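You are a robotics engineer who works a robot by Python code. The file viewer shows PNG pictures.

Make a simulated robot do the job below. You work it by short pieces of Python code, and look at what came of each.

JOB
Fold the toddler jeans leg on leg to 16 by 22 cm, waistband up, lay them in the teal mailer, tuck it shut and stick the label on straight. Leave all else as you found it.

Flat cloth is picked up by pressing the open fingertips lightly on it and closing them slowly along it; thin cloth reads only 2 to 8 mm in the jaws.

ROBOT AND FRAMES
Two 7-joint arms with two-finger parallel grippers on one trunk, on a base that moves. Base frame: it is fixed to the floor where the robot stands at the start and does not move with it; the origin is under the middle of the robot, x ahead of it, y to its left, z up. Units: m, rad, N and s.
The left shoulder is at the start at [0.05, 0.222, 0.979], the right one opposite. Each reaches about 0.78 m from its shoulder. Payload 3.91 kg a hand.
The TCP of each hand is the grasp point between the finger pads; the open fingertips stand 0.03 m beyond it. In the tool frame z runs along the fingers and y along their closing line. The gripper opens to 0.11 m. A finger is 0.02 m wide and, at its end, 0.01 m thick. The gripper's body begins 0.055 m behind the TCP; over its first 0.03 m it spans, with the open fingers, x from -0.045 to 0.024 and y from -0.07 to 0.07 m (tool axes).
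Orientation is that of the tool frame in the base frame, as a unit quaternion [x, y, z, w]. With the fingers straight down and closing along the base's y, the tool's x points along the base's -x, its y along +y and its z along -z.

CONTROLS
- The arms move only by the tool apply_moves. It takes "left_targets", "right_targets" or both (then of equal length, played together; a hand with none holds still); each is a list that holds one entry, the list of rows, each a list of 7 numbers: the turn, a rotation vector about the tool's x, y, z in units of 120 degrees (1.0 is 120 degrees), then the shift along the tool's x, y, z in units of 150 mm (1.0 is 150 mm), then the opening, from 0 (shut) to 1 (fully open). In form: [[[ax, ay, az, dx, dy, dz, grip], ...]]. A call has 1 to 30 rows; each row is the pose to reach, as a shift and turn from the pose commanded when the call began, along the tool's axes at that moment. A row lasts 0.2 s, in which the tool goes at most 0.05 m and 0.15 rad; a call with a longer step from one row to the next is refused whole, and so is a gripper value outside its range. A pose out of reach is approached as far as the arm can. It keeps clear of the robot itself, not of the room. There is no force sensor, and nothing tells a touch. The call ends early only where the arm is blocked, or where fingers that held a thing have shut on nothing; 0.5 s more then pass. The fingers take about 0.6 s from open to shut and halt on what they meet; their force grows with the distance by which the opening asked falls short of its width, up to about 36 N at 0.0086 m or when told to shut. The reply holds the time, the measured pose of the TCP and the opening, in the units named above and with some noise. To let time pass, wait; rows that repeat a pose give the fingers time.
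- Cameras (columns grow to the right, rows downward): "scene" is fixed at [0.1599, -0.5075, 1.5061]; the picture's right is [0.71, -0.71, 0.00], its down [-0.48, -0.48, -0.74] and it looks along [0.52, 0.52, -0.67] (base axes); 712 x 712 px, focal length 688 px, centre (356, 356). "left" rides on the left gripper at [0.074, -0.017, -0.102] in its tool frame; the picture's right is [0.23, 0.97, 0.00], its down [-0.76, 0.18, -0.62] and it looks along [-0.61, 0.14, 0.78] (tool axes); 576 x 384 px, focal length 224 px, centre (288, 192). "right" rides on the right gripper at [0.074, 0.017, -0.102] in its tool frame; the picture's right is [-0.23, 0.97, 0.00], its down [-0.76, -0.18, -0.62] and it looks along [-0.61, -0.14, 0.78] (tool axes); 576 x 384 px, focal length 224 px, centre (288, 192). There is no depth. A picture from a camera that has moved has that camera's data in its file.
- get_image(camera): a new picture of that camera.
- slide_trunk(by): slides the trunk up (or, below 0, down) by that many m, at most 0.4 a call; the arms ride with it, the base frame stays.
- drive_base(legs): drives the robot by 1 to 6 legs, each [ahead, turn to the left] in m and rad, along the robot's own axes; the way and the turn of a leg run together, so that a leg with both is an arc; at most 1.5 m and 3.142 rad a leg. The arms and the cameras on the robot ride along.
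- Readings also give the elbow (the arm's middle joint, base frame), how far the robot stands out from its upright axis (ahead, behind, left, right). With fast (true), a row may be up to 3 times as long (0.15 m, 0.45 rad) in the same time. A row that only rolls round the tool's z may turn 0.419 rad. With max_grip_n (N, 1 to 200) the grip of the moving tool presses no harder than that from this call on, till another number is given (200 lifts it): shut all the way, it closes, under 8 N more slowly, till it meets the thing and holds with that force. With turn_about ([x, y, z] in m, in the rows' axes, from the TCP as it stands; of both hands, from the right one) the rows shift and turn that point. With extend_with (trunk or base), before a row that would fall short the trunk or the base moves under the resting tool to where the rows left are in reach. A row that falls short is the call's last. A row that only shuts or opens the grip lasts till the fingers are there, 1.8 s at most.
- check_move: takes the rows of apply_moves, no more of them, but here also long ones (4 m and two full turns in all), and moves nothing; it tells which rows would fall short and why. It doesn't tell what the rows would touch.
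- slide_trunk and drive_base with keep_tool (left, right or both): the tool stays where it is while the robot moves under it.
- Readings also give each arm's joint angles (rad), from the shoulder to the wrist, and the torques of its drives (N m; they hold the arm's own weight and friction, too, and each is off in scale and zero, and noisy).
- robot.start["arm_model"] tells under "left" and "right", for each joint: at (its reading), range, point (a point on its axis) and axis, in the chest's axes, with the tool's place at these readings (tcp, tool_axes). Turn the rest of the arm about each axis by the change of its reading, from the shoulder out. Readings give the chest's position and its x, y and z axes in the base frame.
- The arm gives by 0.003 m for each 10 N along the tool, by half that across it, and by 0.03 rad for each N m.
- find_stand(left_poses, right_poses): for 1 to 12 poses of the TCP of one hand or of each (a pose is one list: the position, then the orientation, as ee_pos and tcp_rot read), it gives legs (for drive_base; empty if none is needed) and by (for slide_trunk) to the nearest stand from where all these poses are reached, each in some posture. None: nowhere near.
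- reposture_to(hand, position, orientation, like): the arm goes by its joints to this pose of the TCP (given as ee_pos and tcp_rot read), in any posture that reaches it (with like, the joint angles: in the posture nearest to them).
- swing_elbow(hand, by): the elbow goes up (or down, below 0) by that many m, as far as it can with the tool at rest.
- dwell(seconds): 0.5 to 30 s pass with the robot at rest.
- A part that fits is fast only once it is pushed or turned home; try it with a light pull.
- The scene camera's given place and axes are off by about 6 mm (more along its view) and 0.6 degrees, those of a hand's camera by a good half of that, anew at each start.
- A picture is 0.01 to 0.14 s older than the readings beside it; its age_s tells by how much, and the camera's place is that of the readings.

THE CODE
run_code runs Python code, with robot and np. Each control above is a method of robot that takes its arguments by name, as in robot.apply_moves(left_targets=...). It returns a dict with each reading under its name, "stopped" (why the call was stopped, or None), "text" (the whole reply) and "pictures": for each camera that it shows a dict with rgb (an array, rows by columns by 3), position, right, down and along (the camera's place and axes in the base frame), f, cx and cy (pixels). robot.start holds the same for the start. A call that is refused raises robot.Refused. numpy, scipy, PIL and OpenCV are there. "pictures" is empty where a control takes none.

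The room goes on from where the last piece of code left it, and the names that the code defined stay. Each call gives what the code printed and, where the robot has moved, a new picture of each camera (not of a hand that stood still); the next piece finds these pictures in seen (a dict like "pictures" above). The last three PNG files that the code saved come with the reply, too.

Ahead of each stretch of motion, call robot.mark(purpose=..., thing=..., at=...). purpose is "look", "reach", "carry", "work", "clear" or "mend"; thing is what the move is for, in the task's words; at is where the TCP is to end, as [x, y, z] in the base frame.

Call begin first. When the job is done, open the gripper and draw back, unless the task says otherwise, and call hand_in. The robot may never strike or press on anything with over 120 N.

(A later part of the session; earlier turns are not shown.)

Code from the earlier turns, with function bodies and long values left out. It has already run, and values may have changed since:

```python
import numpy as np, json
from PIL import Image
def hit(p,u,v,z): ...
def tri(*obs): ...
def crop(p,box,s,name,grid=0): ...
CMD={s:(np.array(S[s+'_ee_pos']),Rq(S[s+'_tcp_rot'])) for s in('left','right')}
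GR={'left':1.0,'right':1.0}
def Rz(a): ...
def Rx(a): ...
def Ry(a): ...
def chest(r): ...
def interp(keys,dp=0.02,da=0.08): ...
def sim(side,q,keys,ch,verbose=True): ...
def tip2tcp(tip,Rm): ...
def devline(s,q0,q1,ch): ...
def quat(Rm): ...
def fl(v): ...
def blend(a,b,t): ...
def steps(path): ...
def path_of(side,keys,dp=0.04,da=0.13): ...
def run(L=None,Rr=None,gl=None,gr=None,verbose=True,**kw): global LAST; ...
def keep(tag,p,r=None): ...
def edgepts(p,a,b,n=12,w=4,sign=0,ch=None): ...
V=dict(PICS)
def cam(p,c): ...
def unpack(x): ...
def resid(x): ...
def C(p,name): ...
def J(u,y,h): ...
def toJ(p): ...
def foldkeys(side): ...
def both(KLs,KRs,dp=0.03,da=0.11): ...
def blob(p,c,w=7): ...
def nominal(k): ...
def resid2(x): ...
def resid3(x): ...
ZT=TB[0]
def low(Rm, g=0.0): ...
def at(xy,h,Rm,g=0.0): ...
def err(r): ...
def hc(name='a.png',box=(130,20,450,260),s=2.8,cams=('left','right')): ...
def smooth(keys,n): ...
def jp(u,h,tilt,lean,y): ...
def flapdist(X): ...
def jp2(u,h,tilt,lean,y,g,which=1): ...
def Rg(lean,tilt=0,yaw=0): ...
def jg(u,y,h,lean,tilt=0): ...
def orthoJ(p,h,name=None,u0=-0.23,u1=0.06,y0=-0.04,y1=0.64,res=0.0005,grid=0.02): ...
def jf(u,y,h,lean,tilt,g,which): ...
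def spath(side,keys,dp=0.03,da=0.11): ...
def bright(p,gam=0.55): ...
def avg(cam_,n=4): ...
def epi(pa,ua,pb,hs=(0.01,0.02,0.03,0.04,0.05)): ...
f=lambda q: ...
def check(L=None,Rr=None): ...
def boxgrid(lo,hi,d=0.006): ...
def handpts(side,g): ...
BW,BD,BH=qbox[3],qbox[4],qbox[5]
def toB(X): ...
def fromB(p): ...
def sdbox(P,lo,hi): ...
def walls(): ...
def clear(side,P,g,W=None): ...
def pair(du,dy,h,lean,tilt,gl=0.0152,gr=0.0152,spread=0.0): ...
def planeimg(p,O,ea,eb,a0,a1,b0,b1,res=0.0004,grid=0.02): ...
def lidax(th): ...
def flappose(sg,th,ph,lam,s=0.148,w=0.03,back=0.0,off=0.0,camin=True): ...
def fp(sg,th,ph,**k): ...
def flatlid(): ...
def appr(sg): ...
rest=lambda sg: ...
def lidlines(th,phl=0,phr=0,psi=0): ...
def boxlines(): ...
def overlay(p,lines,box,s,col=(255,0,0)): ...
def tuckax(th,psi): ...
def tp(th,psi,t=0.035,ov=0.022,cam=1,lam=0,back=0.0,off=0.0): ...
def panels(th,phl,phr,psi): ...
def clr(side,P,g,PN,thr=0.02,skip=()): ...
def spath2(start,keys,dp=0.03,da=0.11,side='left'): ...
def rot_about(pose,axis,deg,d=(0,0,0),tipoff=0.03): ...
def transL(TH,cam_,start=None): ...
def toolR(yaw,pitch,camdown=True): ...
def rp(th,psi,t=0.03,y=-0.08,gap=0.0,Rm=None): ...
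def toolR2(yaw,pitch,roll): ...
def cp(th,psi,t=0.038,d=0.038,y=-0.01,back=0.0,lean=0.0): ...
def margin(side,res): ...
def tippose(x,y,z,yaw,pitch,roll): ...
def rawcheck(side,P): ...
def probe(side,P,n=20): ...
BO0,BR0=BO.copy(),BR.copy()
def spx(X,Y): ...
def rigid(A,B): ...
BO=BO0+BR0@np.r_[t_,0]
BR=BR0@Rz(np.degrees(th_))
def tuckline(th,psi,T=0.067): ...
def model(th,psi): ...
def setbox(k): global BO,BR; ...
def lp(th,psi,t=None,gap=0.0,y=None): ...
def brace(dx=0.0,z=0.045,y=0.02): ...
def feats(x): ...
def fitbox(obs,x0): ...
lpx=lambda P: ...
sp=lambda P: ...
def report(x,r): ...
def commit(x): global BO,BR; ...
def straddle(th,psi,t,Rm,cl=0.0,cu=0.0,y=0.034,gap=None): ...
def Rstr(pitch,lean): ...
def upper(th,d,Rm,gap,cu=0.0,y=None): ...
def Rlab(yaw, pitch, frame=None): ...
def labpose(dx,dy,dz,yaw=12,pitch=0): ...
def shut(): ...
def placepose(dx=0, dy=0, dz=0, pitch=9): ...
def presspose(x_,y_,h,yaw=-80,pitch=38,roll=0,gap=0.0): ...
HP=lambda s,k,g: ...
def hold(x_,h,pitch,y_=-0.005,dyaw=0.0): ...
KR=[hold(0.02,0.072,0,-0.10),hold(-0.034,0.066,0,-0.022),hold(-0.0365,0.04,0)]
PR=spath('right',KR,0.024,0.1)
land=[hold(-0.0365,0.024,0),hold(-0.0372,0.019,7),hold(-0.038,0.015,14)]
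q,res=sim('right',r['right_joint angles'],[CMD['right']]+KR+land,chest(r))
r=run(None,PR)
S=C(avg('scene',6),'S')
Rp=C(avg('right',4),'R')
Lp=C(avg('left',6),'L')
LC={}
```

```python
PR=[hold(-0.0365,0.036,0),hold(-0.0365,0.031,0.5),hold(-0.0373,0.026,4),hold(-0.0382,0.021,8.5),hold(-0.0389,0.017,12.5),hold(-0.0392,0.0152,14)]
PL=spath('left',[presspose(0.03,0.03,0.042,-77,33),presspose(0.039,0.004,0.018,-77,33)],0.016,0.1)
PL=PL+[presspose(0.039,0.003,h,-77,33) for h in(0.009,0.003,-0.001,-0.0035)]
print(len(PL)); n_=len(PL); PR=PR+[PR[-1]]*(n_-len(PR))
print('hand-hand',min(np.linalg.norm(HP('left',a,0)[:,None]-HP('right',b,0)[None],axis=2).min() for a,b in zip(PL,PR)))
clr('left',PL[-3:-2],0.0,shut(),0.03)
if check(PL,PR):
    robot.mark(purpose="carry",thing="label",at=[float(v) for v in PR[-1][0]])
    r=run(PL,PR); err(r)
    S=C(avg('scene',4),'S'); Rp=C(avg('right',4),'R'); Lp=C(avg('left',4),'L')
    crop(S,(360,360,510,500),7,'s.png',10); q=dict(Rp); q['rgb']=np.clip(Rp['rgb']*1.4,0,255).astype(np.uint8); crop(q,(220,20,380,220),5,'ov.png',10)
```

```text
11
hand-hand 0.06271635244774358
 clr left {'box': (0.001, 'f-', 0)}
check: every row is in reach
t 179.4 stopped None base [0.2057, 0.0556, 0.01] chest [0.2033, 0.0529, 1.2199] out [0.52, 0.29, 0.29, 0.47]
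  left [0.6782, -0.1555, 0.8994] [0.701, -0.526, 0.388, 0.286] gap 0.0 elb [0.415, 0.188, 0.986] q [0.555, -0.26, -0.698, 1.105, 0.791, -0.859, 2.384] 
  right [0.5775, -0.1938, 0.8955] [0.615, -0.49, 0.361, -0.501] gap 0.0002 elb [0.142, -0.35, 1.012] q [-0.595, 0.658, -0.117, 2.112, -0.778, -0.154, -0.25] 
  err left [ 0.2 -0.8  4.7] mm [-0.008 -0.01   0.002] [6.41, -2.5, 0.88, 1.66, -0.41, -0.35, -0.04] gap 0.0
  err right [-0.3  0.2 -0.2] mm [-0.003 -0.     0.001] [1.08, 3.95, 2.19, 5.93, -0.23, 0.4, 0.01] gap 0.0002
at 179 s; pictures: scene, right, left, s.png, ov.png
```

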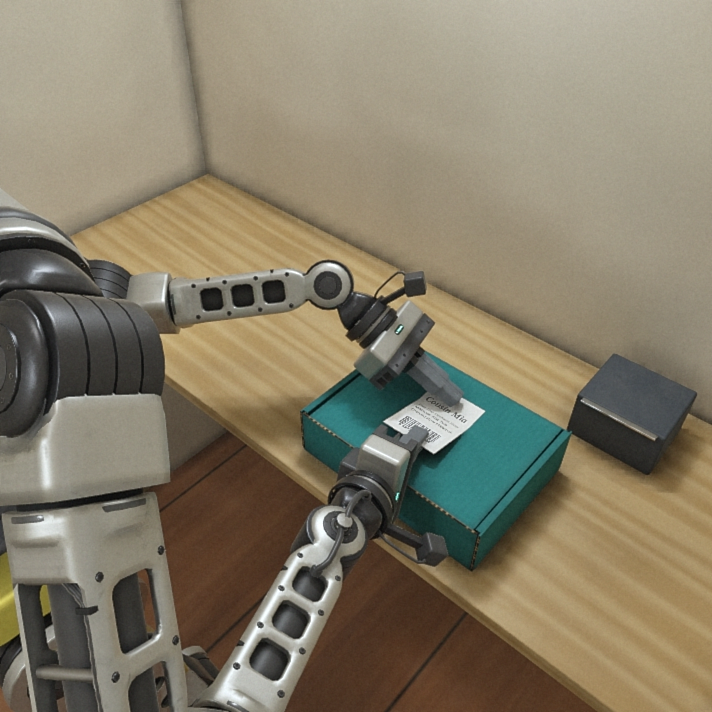

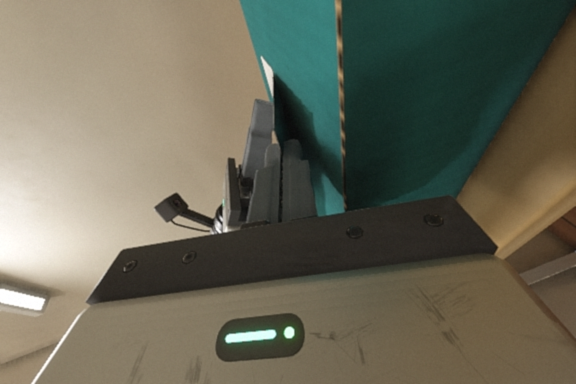

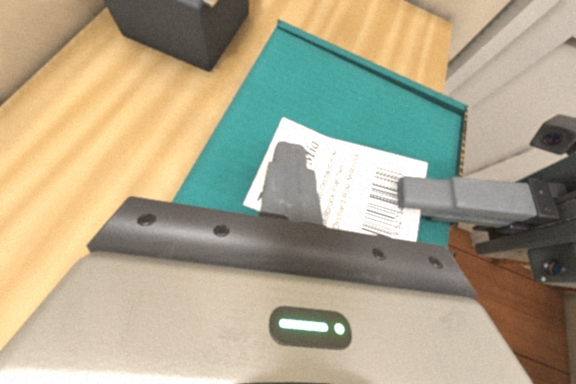

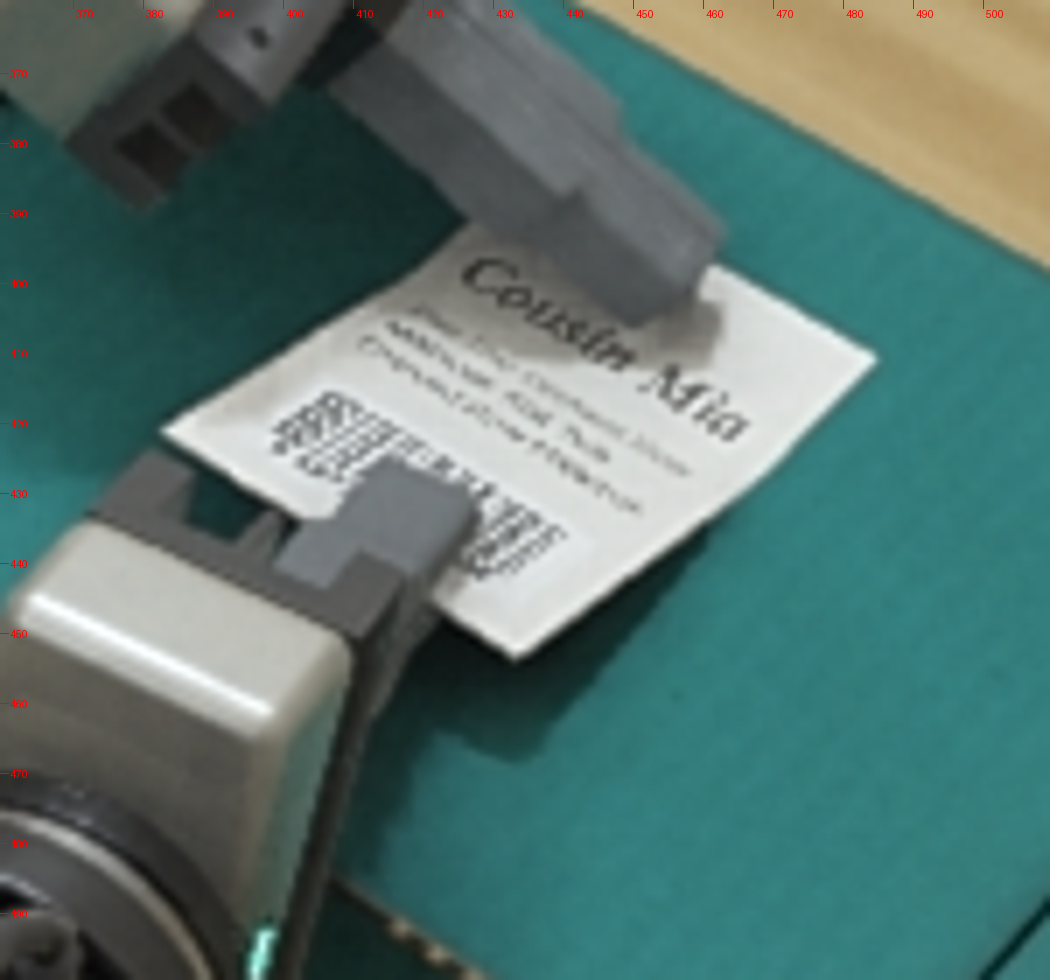

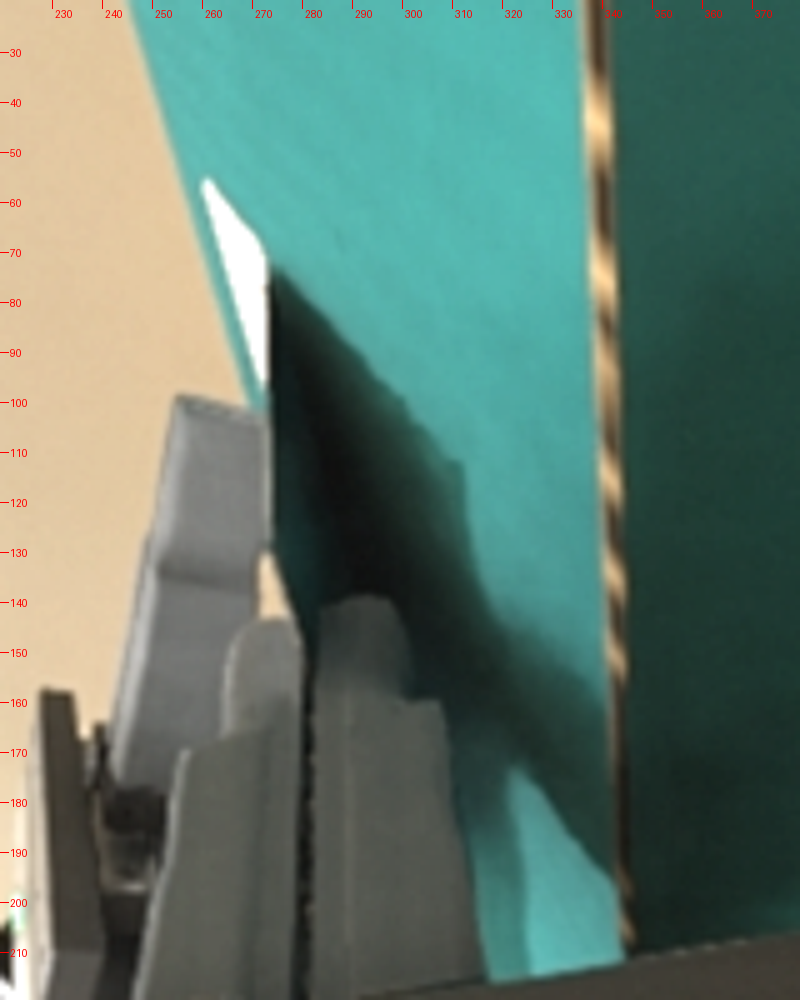

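```python
p,Rm=CMD['right']; zb=-(BR@np.array([np.cos(np.radians(9)),0.1,-np.sin(np.radians(9))]))
PR=[(p+[0,0,0.001],Rm),(p+[0,0,0.003],Rm),(p+[0,0,0.003]+zb*0.008,Rm),(p+[0,0,0.003]+zb*0.022,Rm),(p+[0,0,0.004]+zb*0.038+BR@[0,-0.004,0],Rm)]
last=PR[-1]; away=(last[0]+BR@[-0.015,-0.13,0.06],BR@Rz(8)@BR.T@Rm)
PR+=spath2(last,[(last[0]+BR@[-0.016,-0.025,0.015],Rm),away],0.028,0.1,'right')
G=[0.008]*5+list(np.linspace(0.012,0.04,len(PR)-5))
clr('right',PR,G,shut(),0.03)
q,res=sim('right',r['right_joint angles'],[CMD['right'],last,away],chest(r)); print(margin('right',res))
if check(None,PR):
    robot.mark(purpose="clear",thing="label",at=[float(v) for v in away[0]])
    r=run(None,PR,None,[g/0.11 for g in G]); err(r)
    S=C(avg('scene',4),'S'); Lp=C(avg('left',4),'L')
    crop(S,(360,360,510,500),7,'s.png',10); crop(Lp,(220,80,480,260),4,'ov.png',10)
```

```text
clr right {'box': (-0.0005, 'f+', 0)}
    [ 0.541 -0.204  0.906] q [-0.78  0.6   0.02  2.2  -0.82 -0.07 -0.25] sw 30 elb [ 0.099 -0.338  1.031] ely -0.348 -0.338 
    [ 0.533 -0.335  0.966] q [-1.02  0.77  0.6   2.06 -0.61  0.43 -0.07] sw 32 elb [ 0.09  -0.385  1.098] ely -0.385 -0.343 
[0.13 1.   1.96 0.31 2.04 1.58 2.75]
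check: every row is in reach
t 182.8 stopped None base [0.2057, 0.0556, 0.01] chest [0.2032, 0.053, 1.2194] out [0.52, 0.29, 0.29, 0.53]
  left [0.6782, -0.1549, 0.8993] [0.701, -0.525, 0.389, 0.286] gap 0.0 elb [0.415, 0.188, 0.986] q [0.553, -0.258, -0.698, 1.108, 0.792, -0.859, 2.382] 
  right [0.5335, -0.3341, 0.9655] [0.646, -0.447, 0.326, -0.526] gap 0.0404 elb [0.089, -0.381, 1.092] q [-1.004, 0.747, 0.602, 2.059, -0.667, 0.436, -0.031] 
  err left [ 0.2 -0.2  4.6] mm [-0.01  -0.011  0.004] [6.75, -3.07, 0.62, 1.8, -0.41, -0.38, 0.08] gap 0.0
  err right [ 0.1  0.5 -0.2] mm [-0.    -0.003 -0.002] [-0.05, 4.81, 4.73, 3.51, 0.41, 0.18, 0.01] gap 0.0404
at 183 s; pictures: scene, right, s.png, ov.png
```

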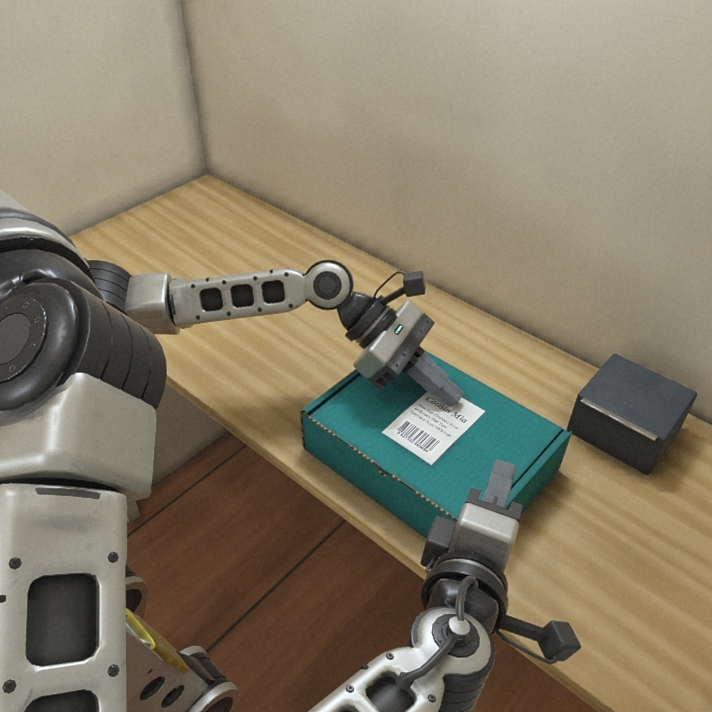

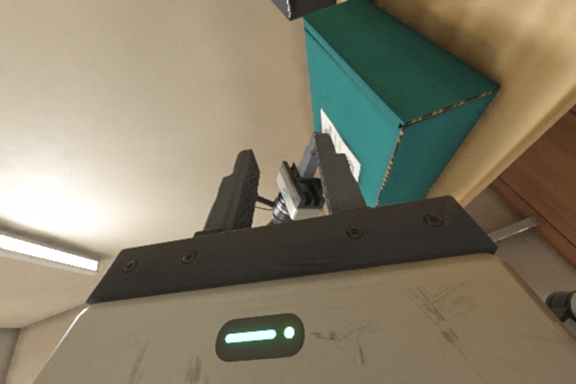

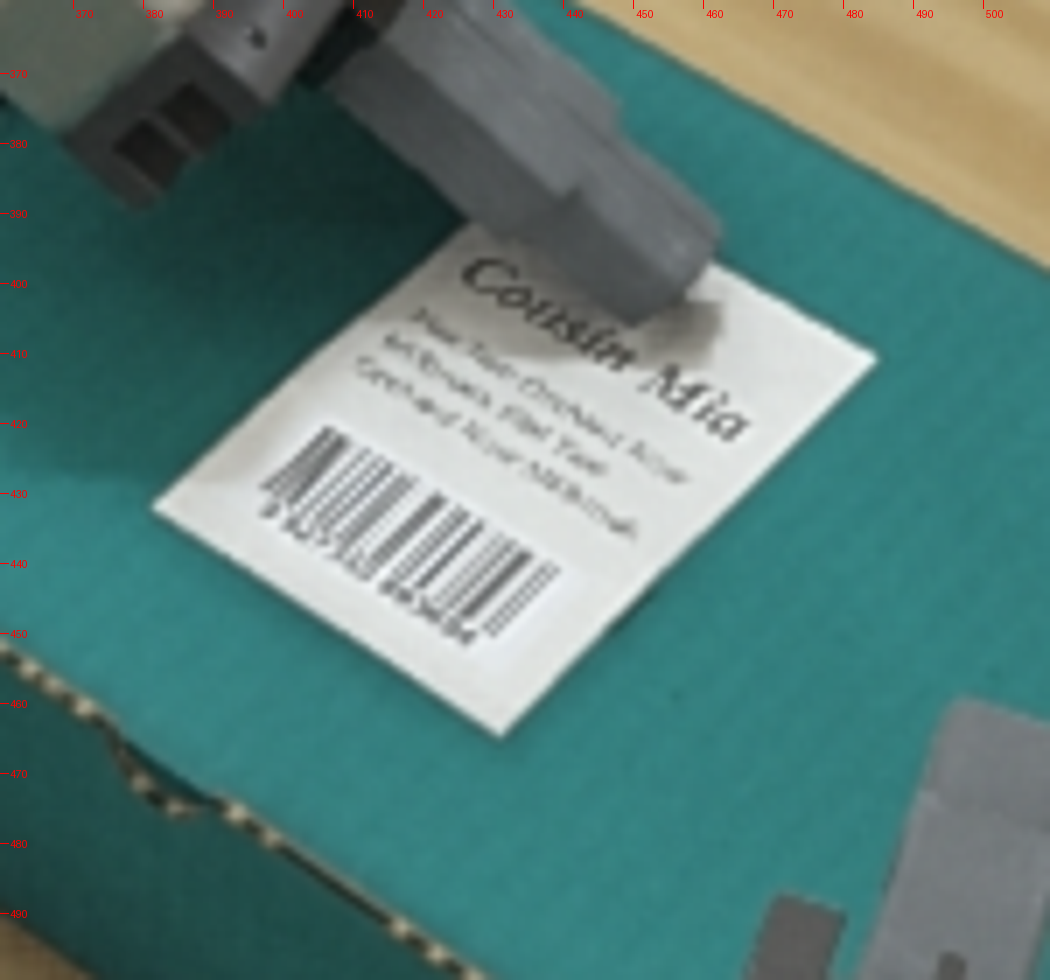

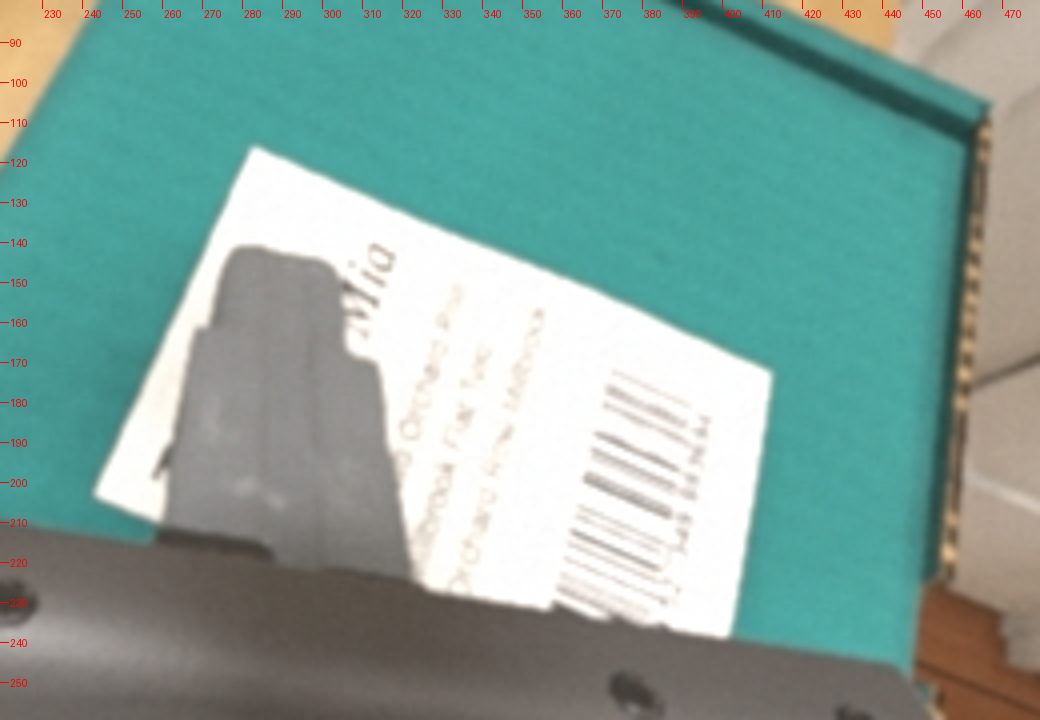

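```python
pts=[(0.039,0.003),(0.038,0.022),(0.0,0.02),(-0.039,0.02),(-0.039,-0.02),(0.0,-0.02),(0.038,-0.02)]
PL=[]
for a,b in zip(pts,pts[1:]):
    a=np.array(a);b=np.array(b)
    for k,h in((0.05,0.006),(0.6,0.009),(1,0.004),(1,-0.0055),(1,-0.0055)):
        c=a+(b-a)*k; PL.append(presspose(c[0],c[1],h,-76,32.5))
print(len(PL),steps([CMD['left']]+PL)); clr('left',[presspose(*pts[3],0.0,-76,32.5)],0.0,{'box':(np.zeros(3),np.eye(3),[-BD/2,0.04,0],[BD/2,BW/2,BH+0.001])},0.03)
print('hand-hand',min(np.linalg.norm(HP('left',a,0)[:,None]-HP('right',CMD['right'],0.04)[None],axis=2).min() for a in PL[::3]))
if check(PL,None):
    robot.mark(purpose="work",thing="label",at=[float(v) for v in PL[-1][0]])
    r=run(PL,None); err(r)
```

```text
30 (np.float64(0.022203603311174543), 0.019513324718232722)
 clr left {'box': (0.009, 'f-', 0)}
hand-hand 0.12815784853285425
check: every row is in reach
t 189.0 stopped None base [0.2057, 0.0556, 0.01] chest [0.203, 0.0532, 1.2194] out [0.52, 0.29, 0.29, 0.53]
  left [0.6788, -0.1783, 0.8991] [0.703, -0.518, 0.393, 0.287] gap 0.0 elb [0.439, 0.191, 1.003] q [0.667, -0.243, -0.892, 1.012, 0.902, -0.71, 2.503] 
  right [0.5334, -0.3344, 0.9654] [0.646, -0.447, 0.326, -0.526] gap 0.0404 elb [0.089, -0.381, 1.092] q [-1.004, 0.747, 0.602, 2.058, -0.665, 0.438, -0.031] 
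  err left [ 0.9 -0.7  6.6] mm [-0.012 -0.007  0.   ] [5.99, -2.13, 0.83, 0.91, -0.43, -0.64, 0.01] gap 0.0
  err right [ 0.   0.2 -0.3] mm [-0.    -0.003 -0.002] [0.27, 4.53, 4.34, 3.78, 0.36, 0.09, 0.0] gap 0.0404
at 189 s; pictures: scene, left
```

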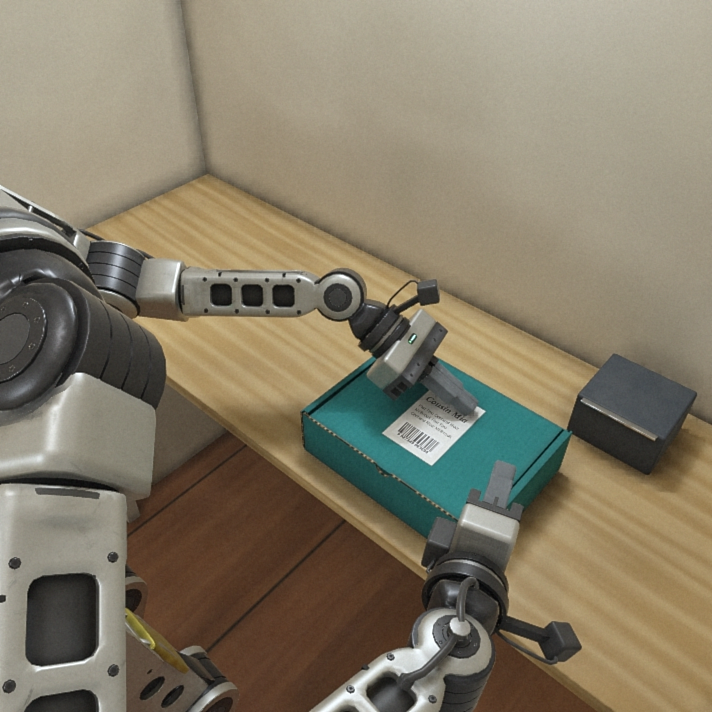

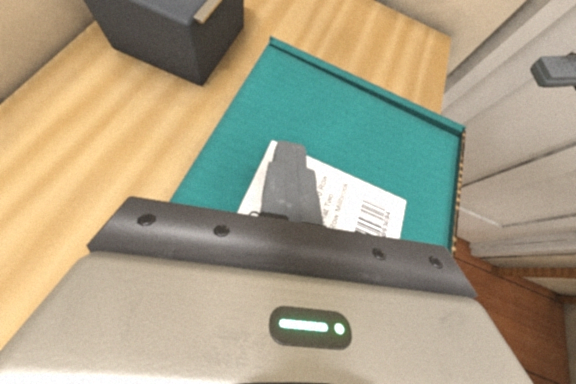

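```python
p,Rm=CMD['left']
PL=spath('left',[(p+[0,0.002,0.02],Rm),(p+BR@[-0.02,0.07,0.075],Rm),(p+BR@[-0.05,0.18,0.125],BR@Rz(-3)@BR.T@Rm)],0.028,0.1)
p,Rm=CMD['right']; goal=(p+BR@[0.0,-0.05,0.05],BR@Ry(8)@BR.T@Rm)
PR=[blend(CMD['right'],goal,k) for k in (1-np.cos(np.linspace(0,np.pi,len(PL)+1)[1:]))/2]
GLf=list(np.interp(np.arange(len(PL)),[1,len(PL)-2],[0,1])); GRf=list(np.interp(np.arange(len(PL)),[0,len(PL)-2],[GR['right'],1]))
clr('left',PL[1:],[g*0.11 for g in GLf[1:]],shut(),0.05); clr('right',PR,[g*0.11 for g in GRf],shut(),0.05)
q,res=sim('right',r['right_joint angles'],[CMD['right'],goal],chest(r)); print(len(PL))
if check(PL,PR):
    robot.mark(purpose="clear",thing="teal mailer",at=[float(v) for v in PL[-1][0]])
    r=run(PL,PR,GLf,GRf); err(r)
    S=C(avg('scene',8),'S'); Lp=C(avg('left',6),'L'); Rp=C(avg('right',6),'R'); V['Sz'],V['Lz'],V['Rz']=S,Lp,Rp
    crop(S,(290,325,590,585),4,'s.png')
    Image.fromarray(planeimg(S,fromB([0,0,BH]),BR[:,1],BR[:,0],-0.15,0.15,-0.115,0.115,0.0003)).save('top.png')
```

```text
clr left {'box': (0.0355, 'f-', 0)}
 clr right {}
    [ 0.536 -0.384  1.016] q [-1.13  0.84  0.92  2.04 -0.88  0.59  0.44] sw 40 elb [ 0.095 -0.403  1.129] ely -0.403 -0.388 
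9
check: every row is in reach
t 191.8 stopped None base [0.2057, 0.0556, 0.01] chest [0.2038, 0.0527, 1.2198] out [0.48, 0.29, 0.36, 0.58]
  left [0.6169, -0.0007, 1.0172] [0.694, -0.537, 0.381, 0.291] gap 0.11 elb [0.415, 0.35, 0.982] q [0.553, 0.291, -0.714, 1.957, 1.011, -1.178, 2.791] 
  right [0.5368, -0.3845, 1.0158] [0.669, -0.48, 0.282, -0.492] gap 0.11 elb [0.096, -0.405, 1.133] q [-1.143, 0.85, 0.925, 2.039, -0.848, 0.574, 0.415] 
  err left [-0.7  0.1 -0.3] mm [ 0.005 -0.004  0.007] [9.56, -1.53, 4.34, 3.9, 0.22, 0.8, 0.04] gap 0.11
  err right [ 0.6 -0.   0.1] mm [ 0.    -0.005 -0.   ] [-0.69, 4.73, 5.41, 2.81, 0.39, -0.18, 0.09] gap 0.11
at 192 s; pictures: scene, right, left, s.png, top.png
```

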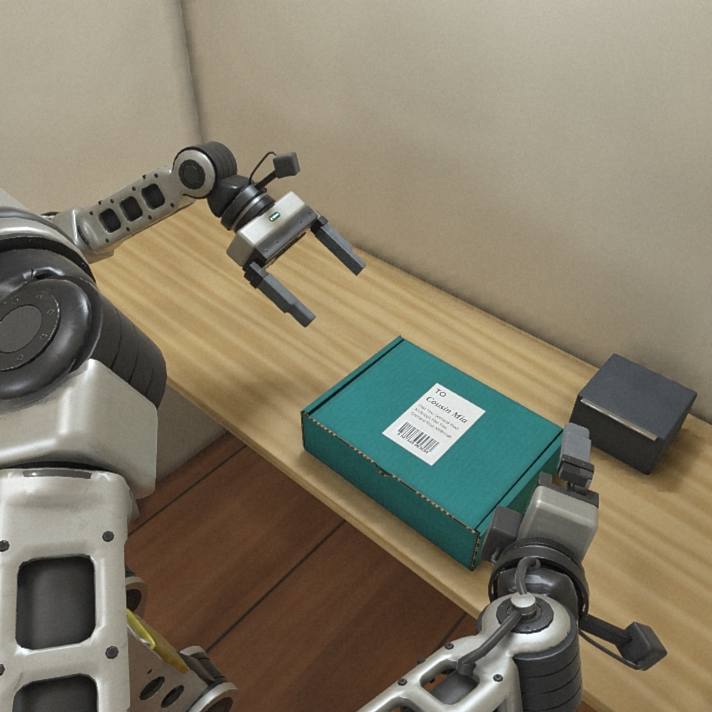

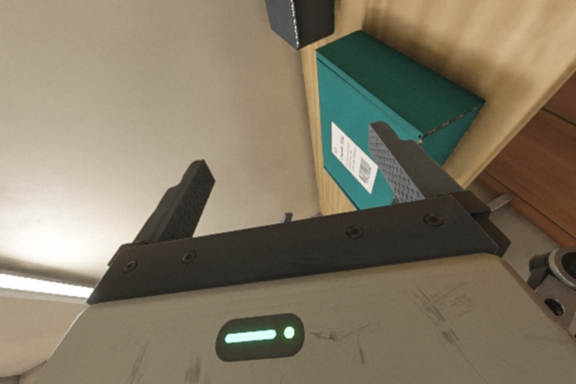

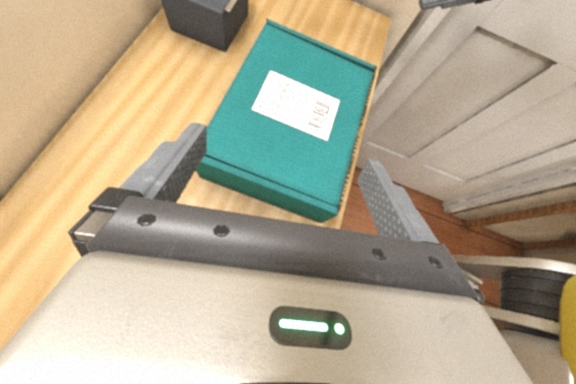

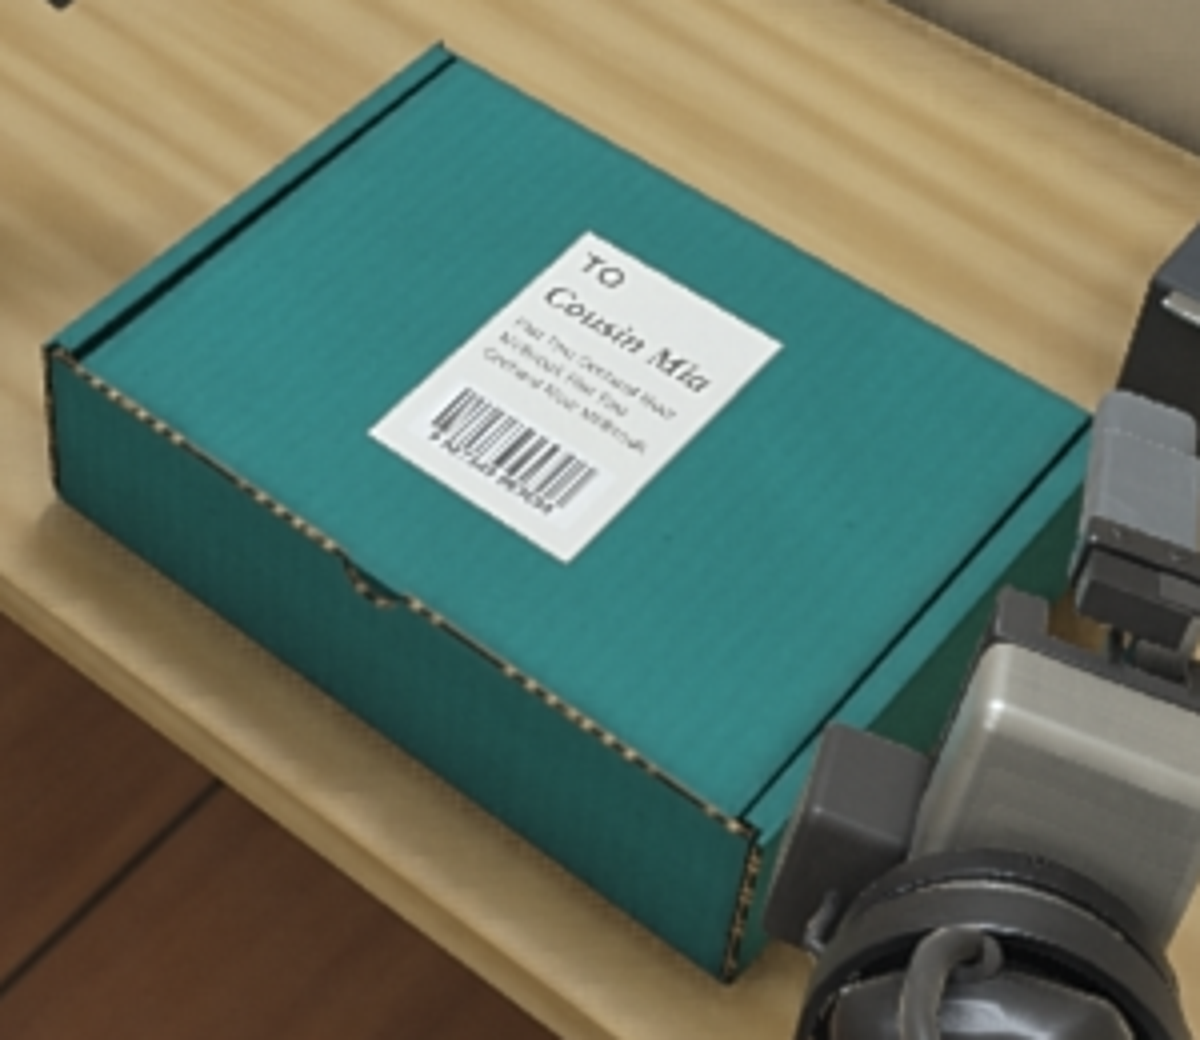

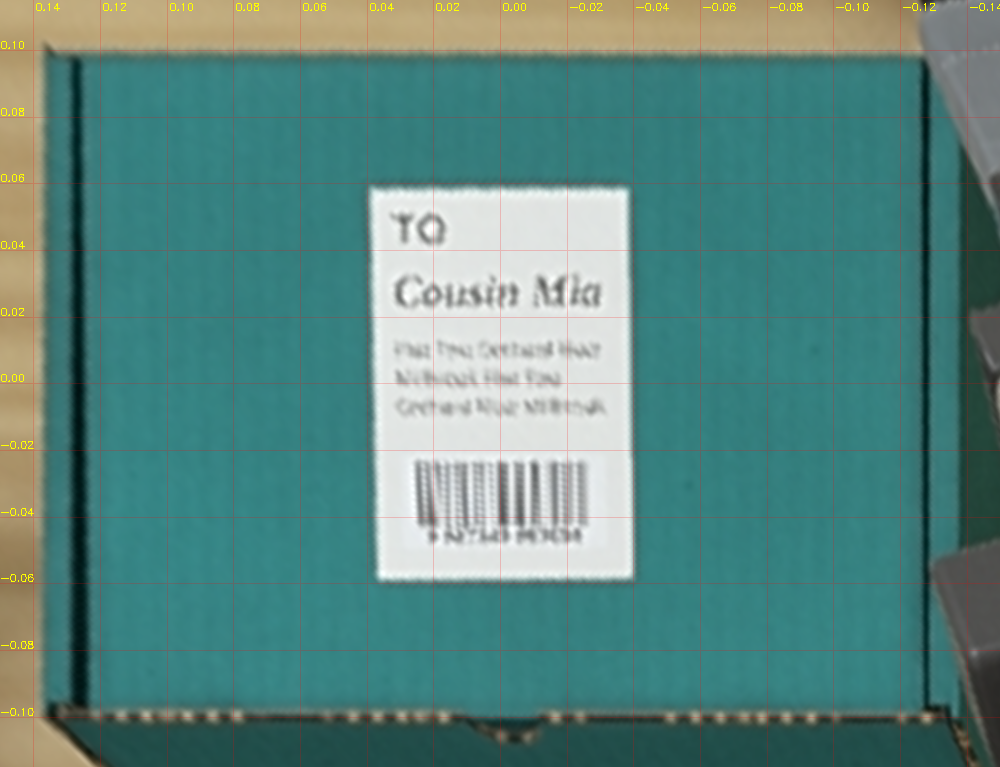

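```python
r=robot.dwell(seconds=4)
S2=C(avg('scene',8),'S')
d=np.abs(S2['rgb'].astype(float)-S['rgb']).mean(2); print('change over box',d[335:570,300:560].mean().round(2),np.percentile(d[335:570,300:560],99.8).round(1))
cs={'fl':(588,232),'fr':(784,345),'nr':(568,564),'nl':(368,433)}; cs={k:(290+a/4,325+b/4) for k,(a,b) in cs.items()}
def edge(a,b,tag):
    a=np.array(a);b=np.array(b); P=edgepts(S2,a+(b-a)*0.08,a+(b-a)*0.92,16,2.5); Q=np.array([toB(hit(S2,u_,v_,ZT+BH)) for u_,v_ in P])[:,:2]
    c=Q.mean(0); t=np.linalg.svd(Q-c)[2][0]; print(tag,'angle %.2f'%((np.degrees(np.arctan2(t[1],t[0]))+45)%90-45),'max off-line mm %.2f'%(np.abs((Q-c)@[-t[1],t[0]]).max()*1000),c.round(4))
edge(cs['nl'],cs['fl'],'label left'); edge(cs['nr'],cs['fr'],'label right'); edge(cs['fl'],cs['fr'],'label far'); edge(cs['nl'],cs['nr'],'label near')
edge((290+458/4,325+57/4),(290+1085/4,325+413/4),'box back'); edge((290+48/4,325+343/4),(290+438/4,325+44/4),'box left')
print('box shift',(BO-BO0).round(4),'yaw',np.degrees(np.arctan2(BR[1,0],BR[0,0])-np.arctan2(BR0[1,0],BR0[0,0])).round(2))
a=np.array(Image.fromarray(V['Se']['rgb']).crop((560,340,712,490)).resize((608,600),Image.BICUBIC)); b=np.array(Image.fromarray(S2['rgb']).crop((560,340,712,490)).resize((608,600),Image.BICUBIC))
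Image.fromarray(np.hstack([a,b])).save('d.png'); Image.fromarray(S2['rgb']).save('full.png')
```

```text
change over box 0.92 15.0
label left angle 1.05 max off-line mm 0.14 [-0.0018  0.038 ]
label right angle 0.82 max off-line mm 0.19 [-0.0014 -0.0392]
label far angle 0.24 max off-line mm 0.18 [ 0.0586 -0.0003]
label near angle 0.32 max off-line mm 0.12 [-0.0587 -0.0025]
box back angle -0.19 max off-line mm 0.24 [ 0.0992 -0.0048]
box left angle -0.19 max off-line mm 0.10 [-0.0033  0.1372]
box shift [-0.0035  0.0095  0.    ] yaw -0.18
at 196 s; pictures: scene, d.png, full.png
```

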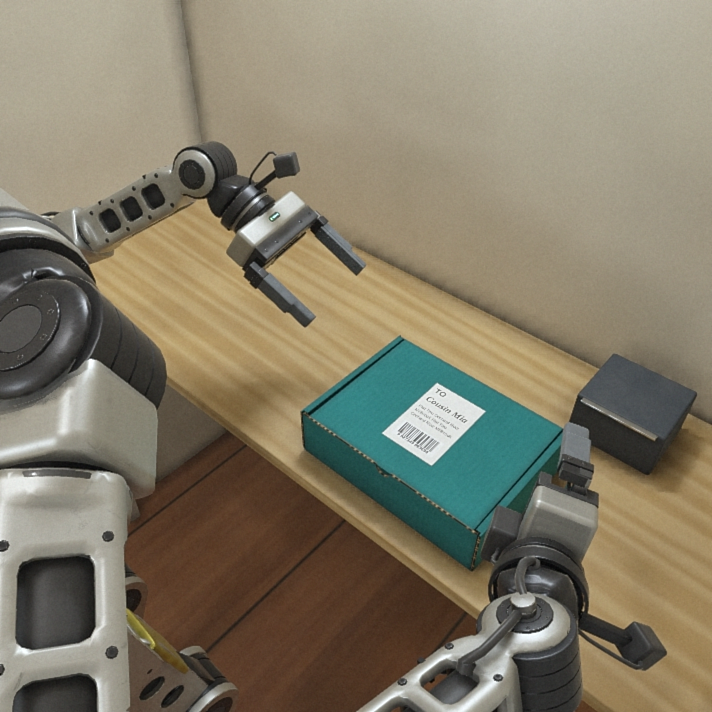

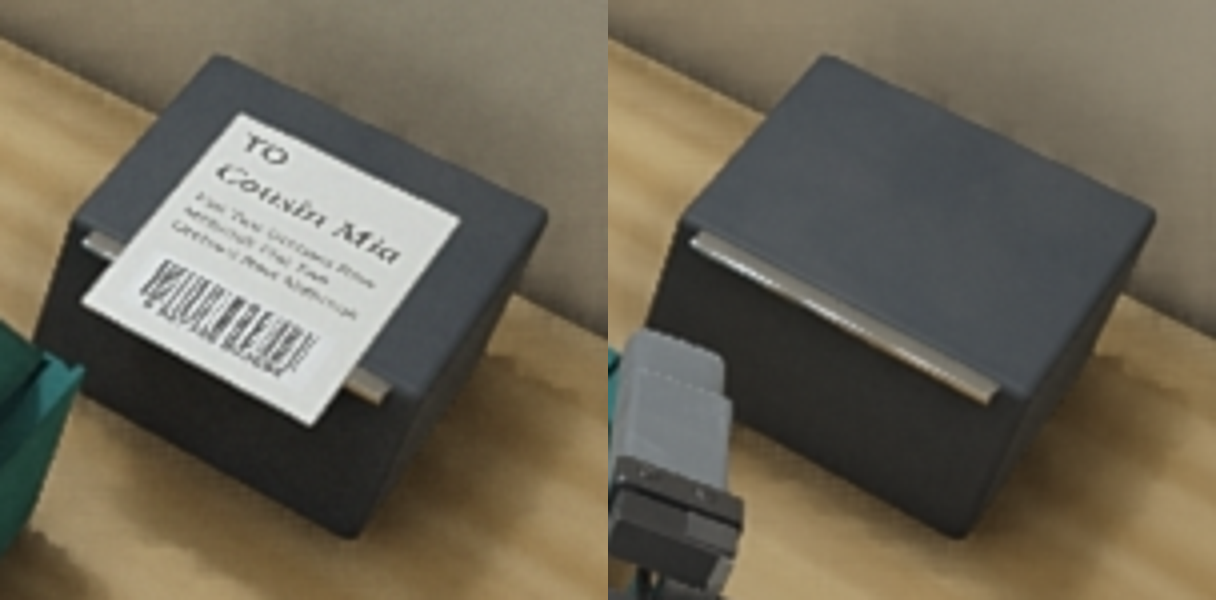

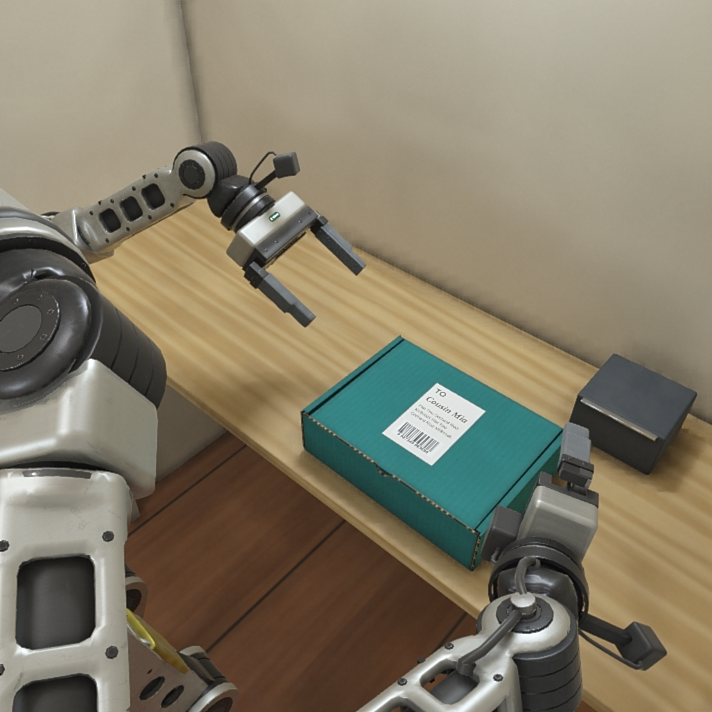

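Request:
hand_in()

```text
Handed in.
```

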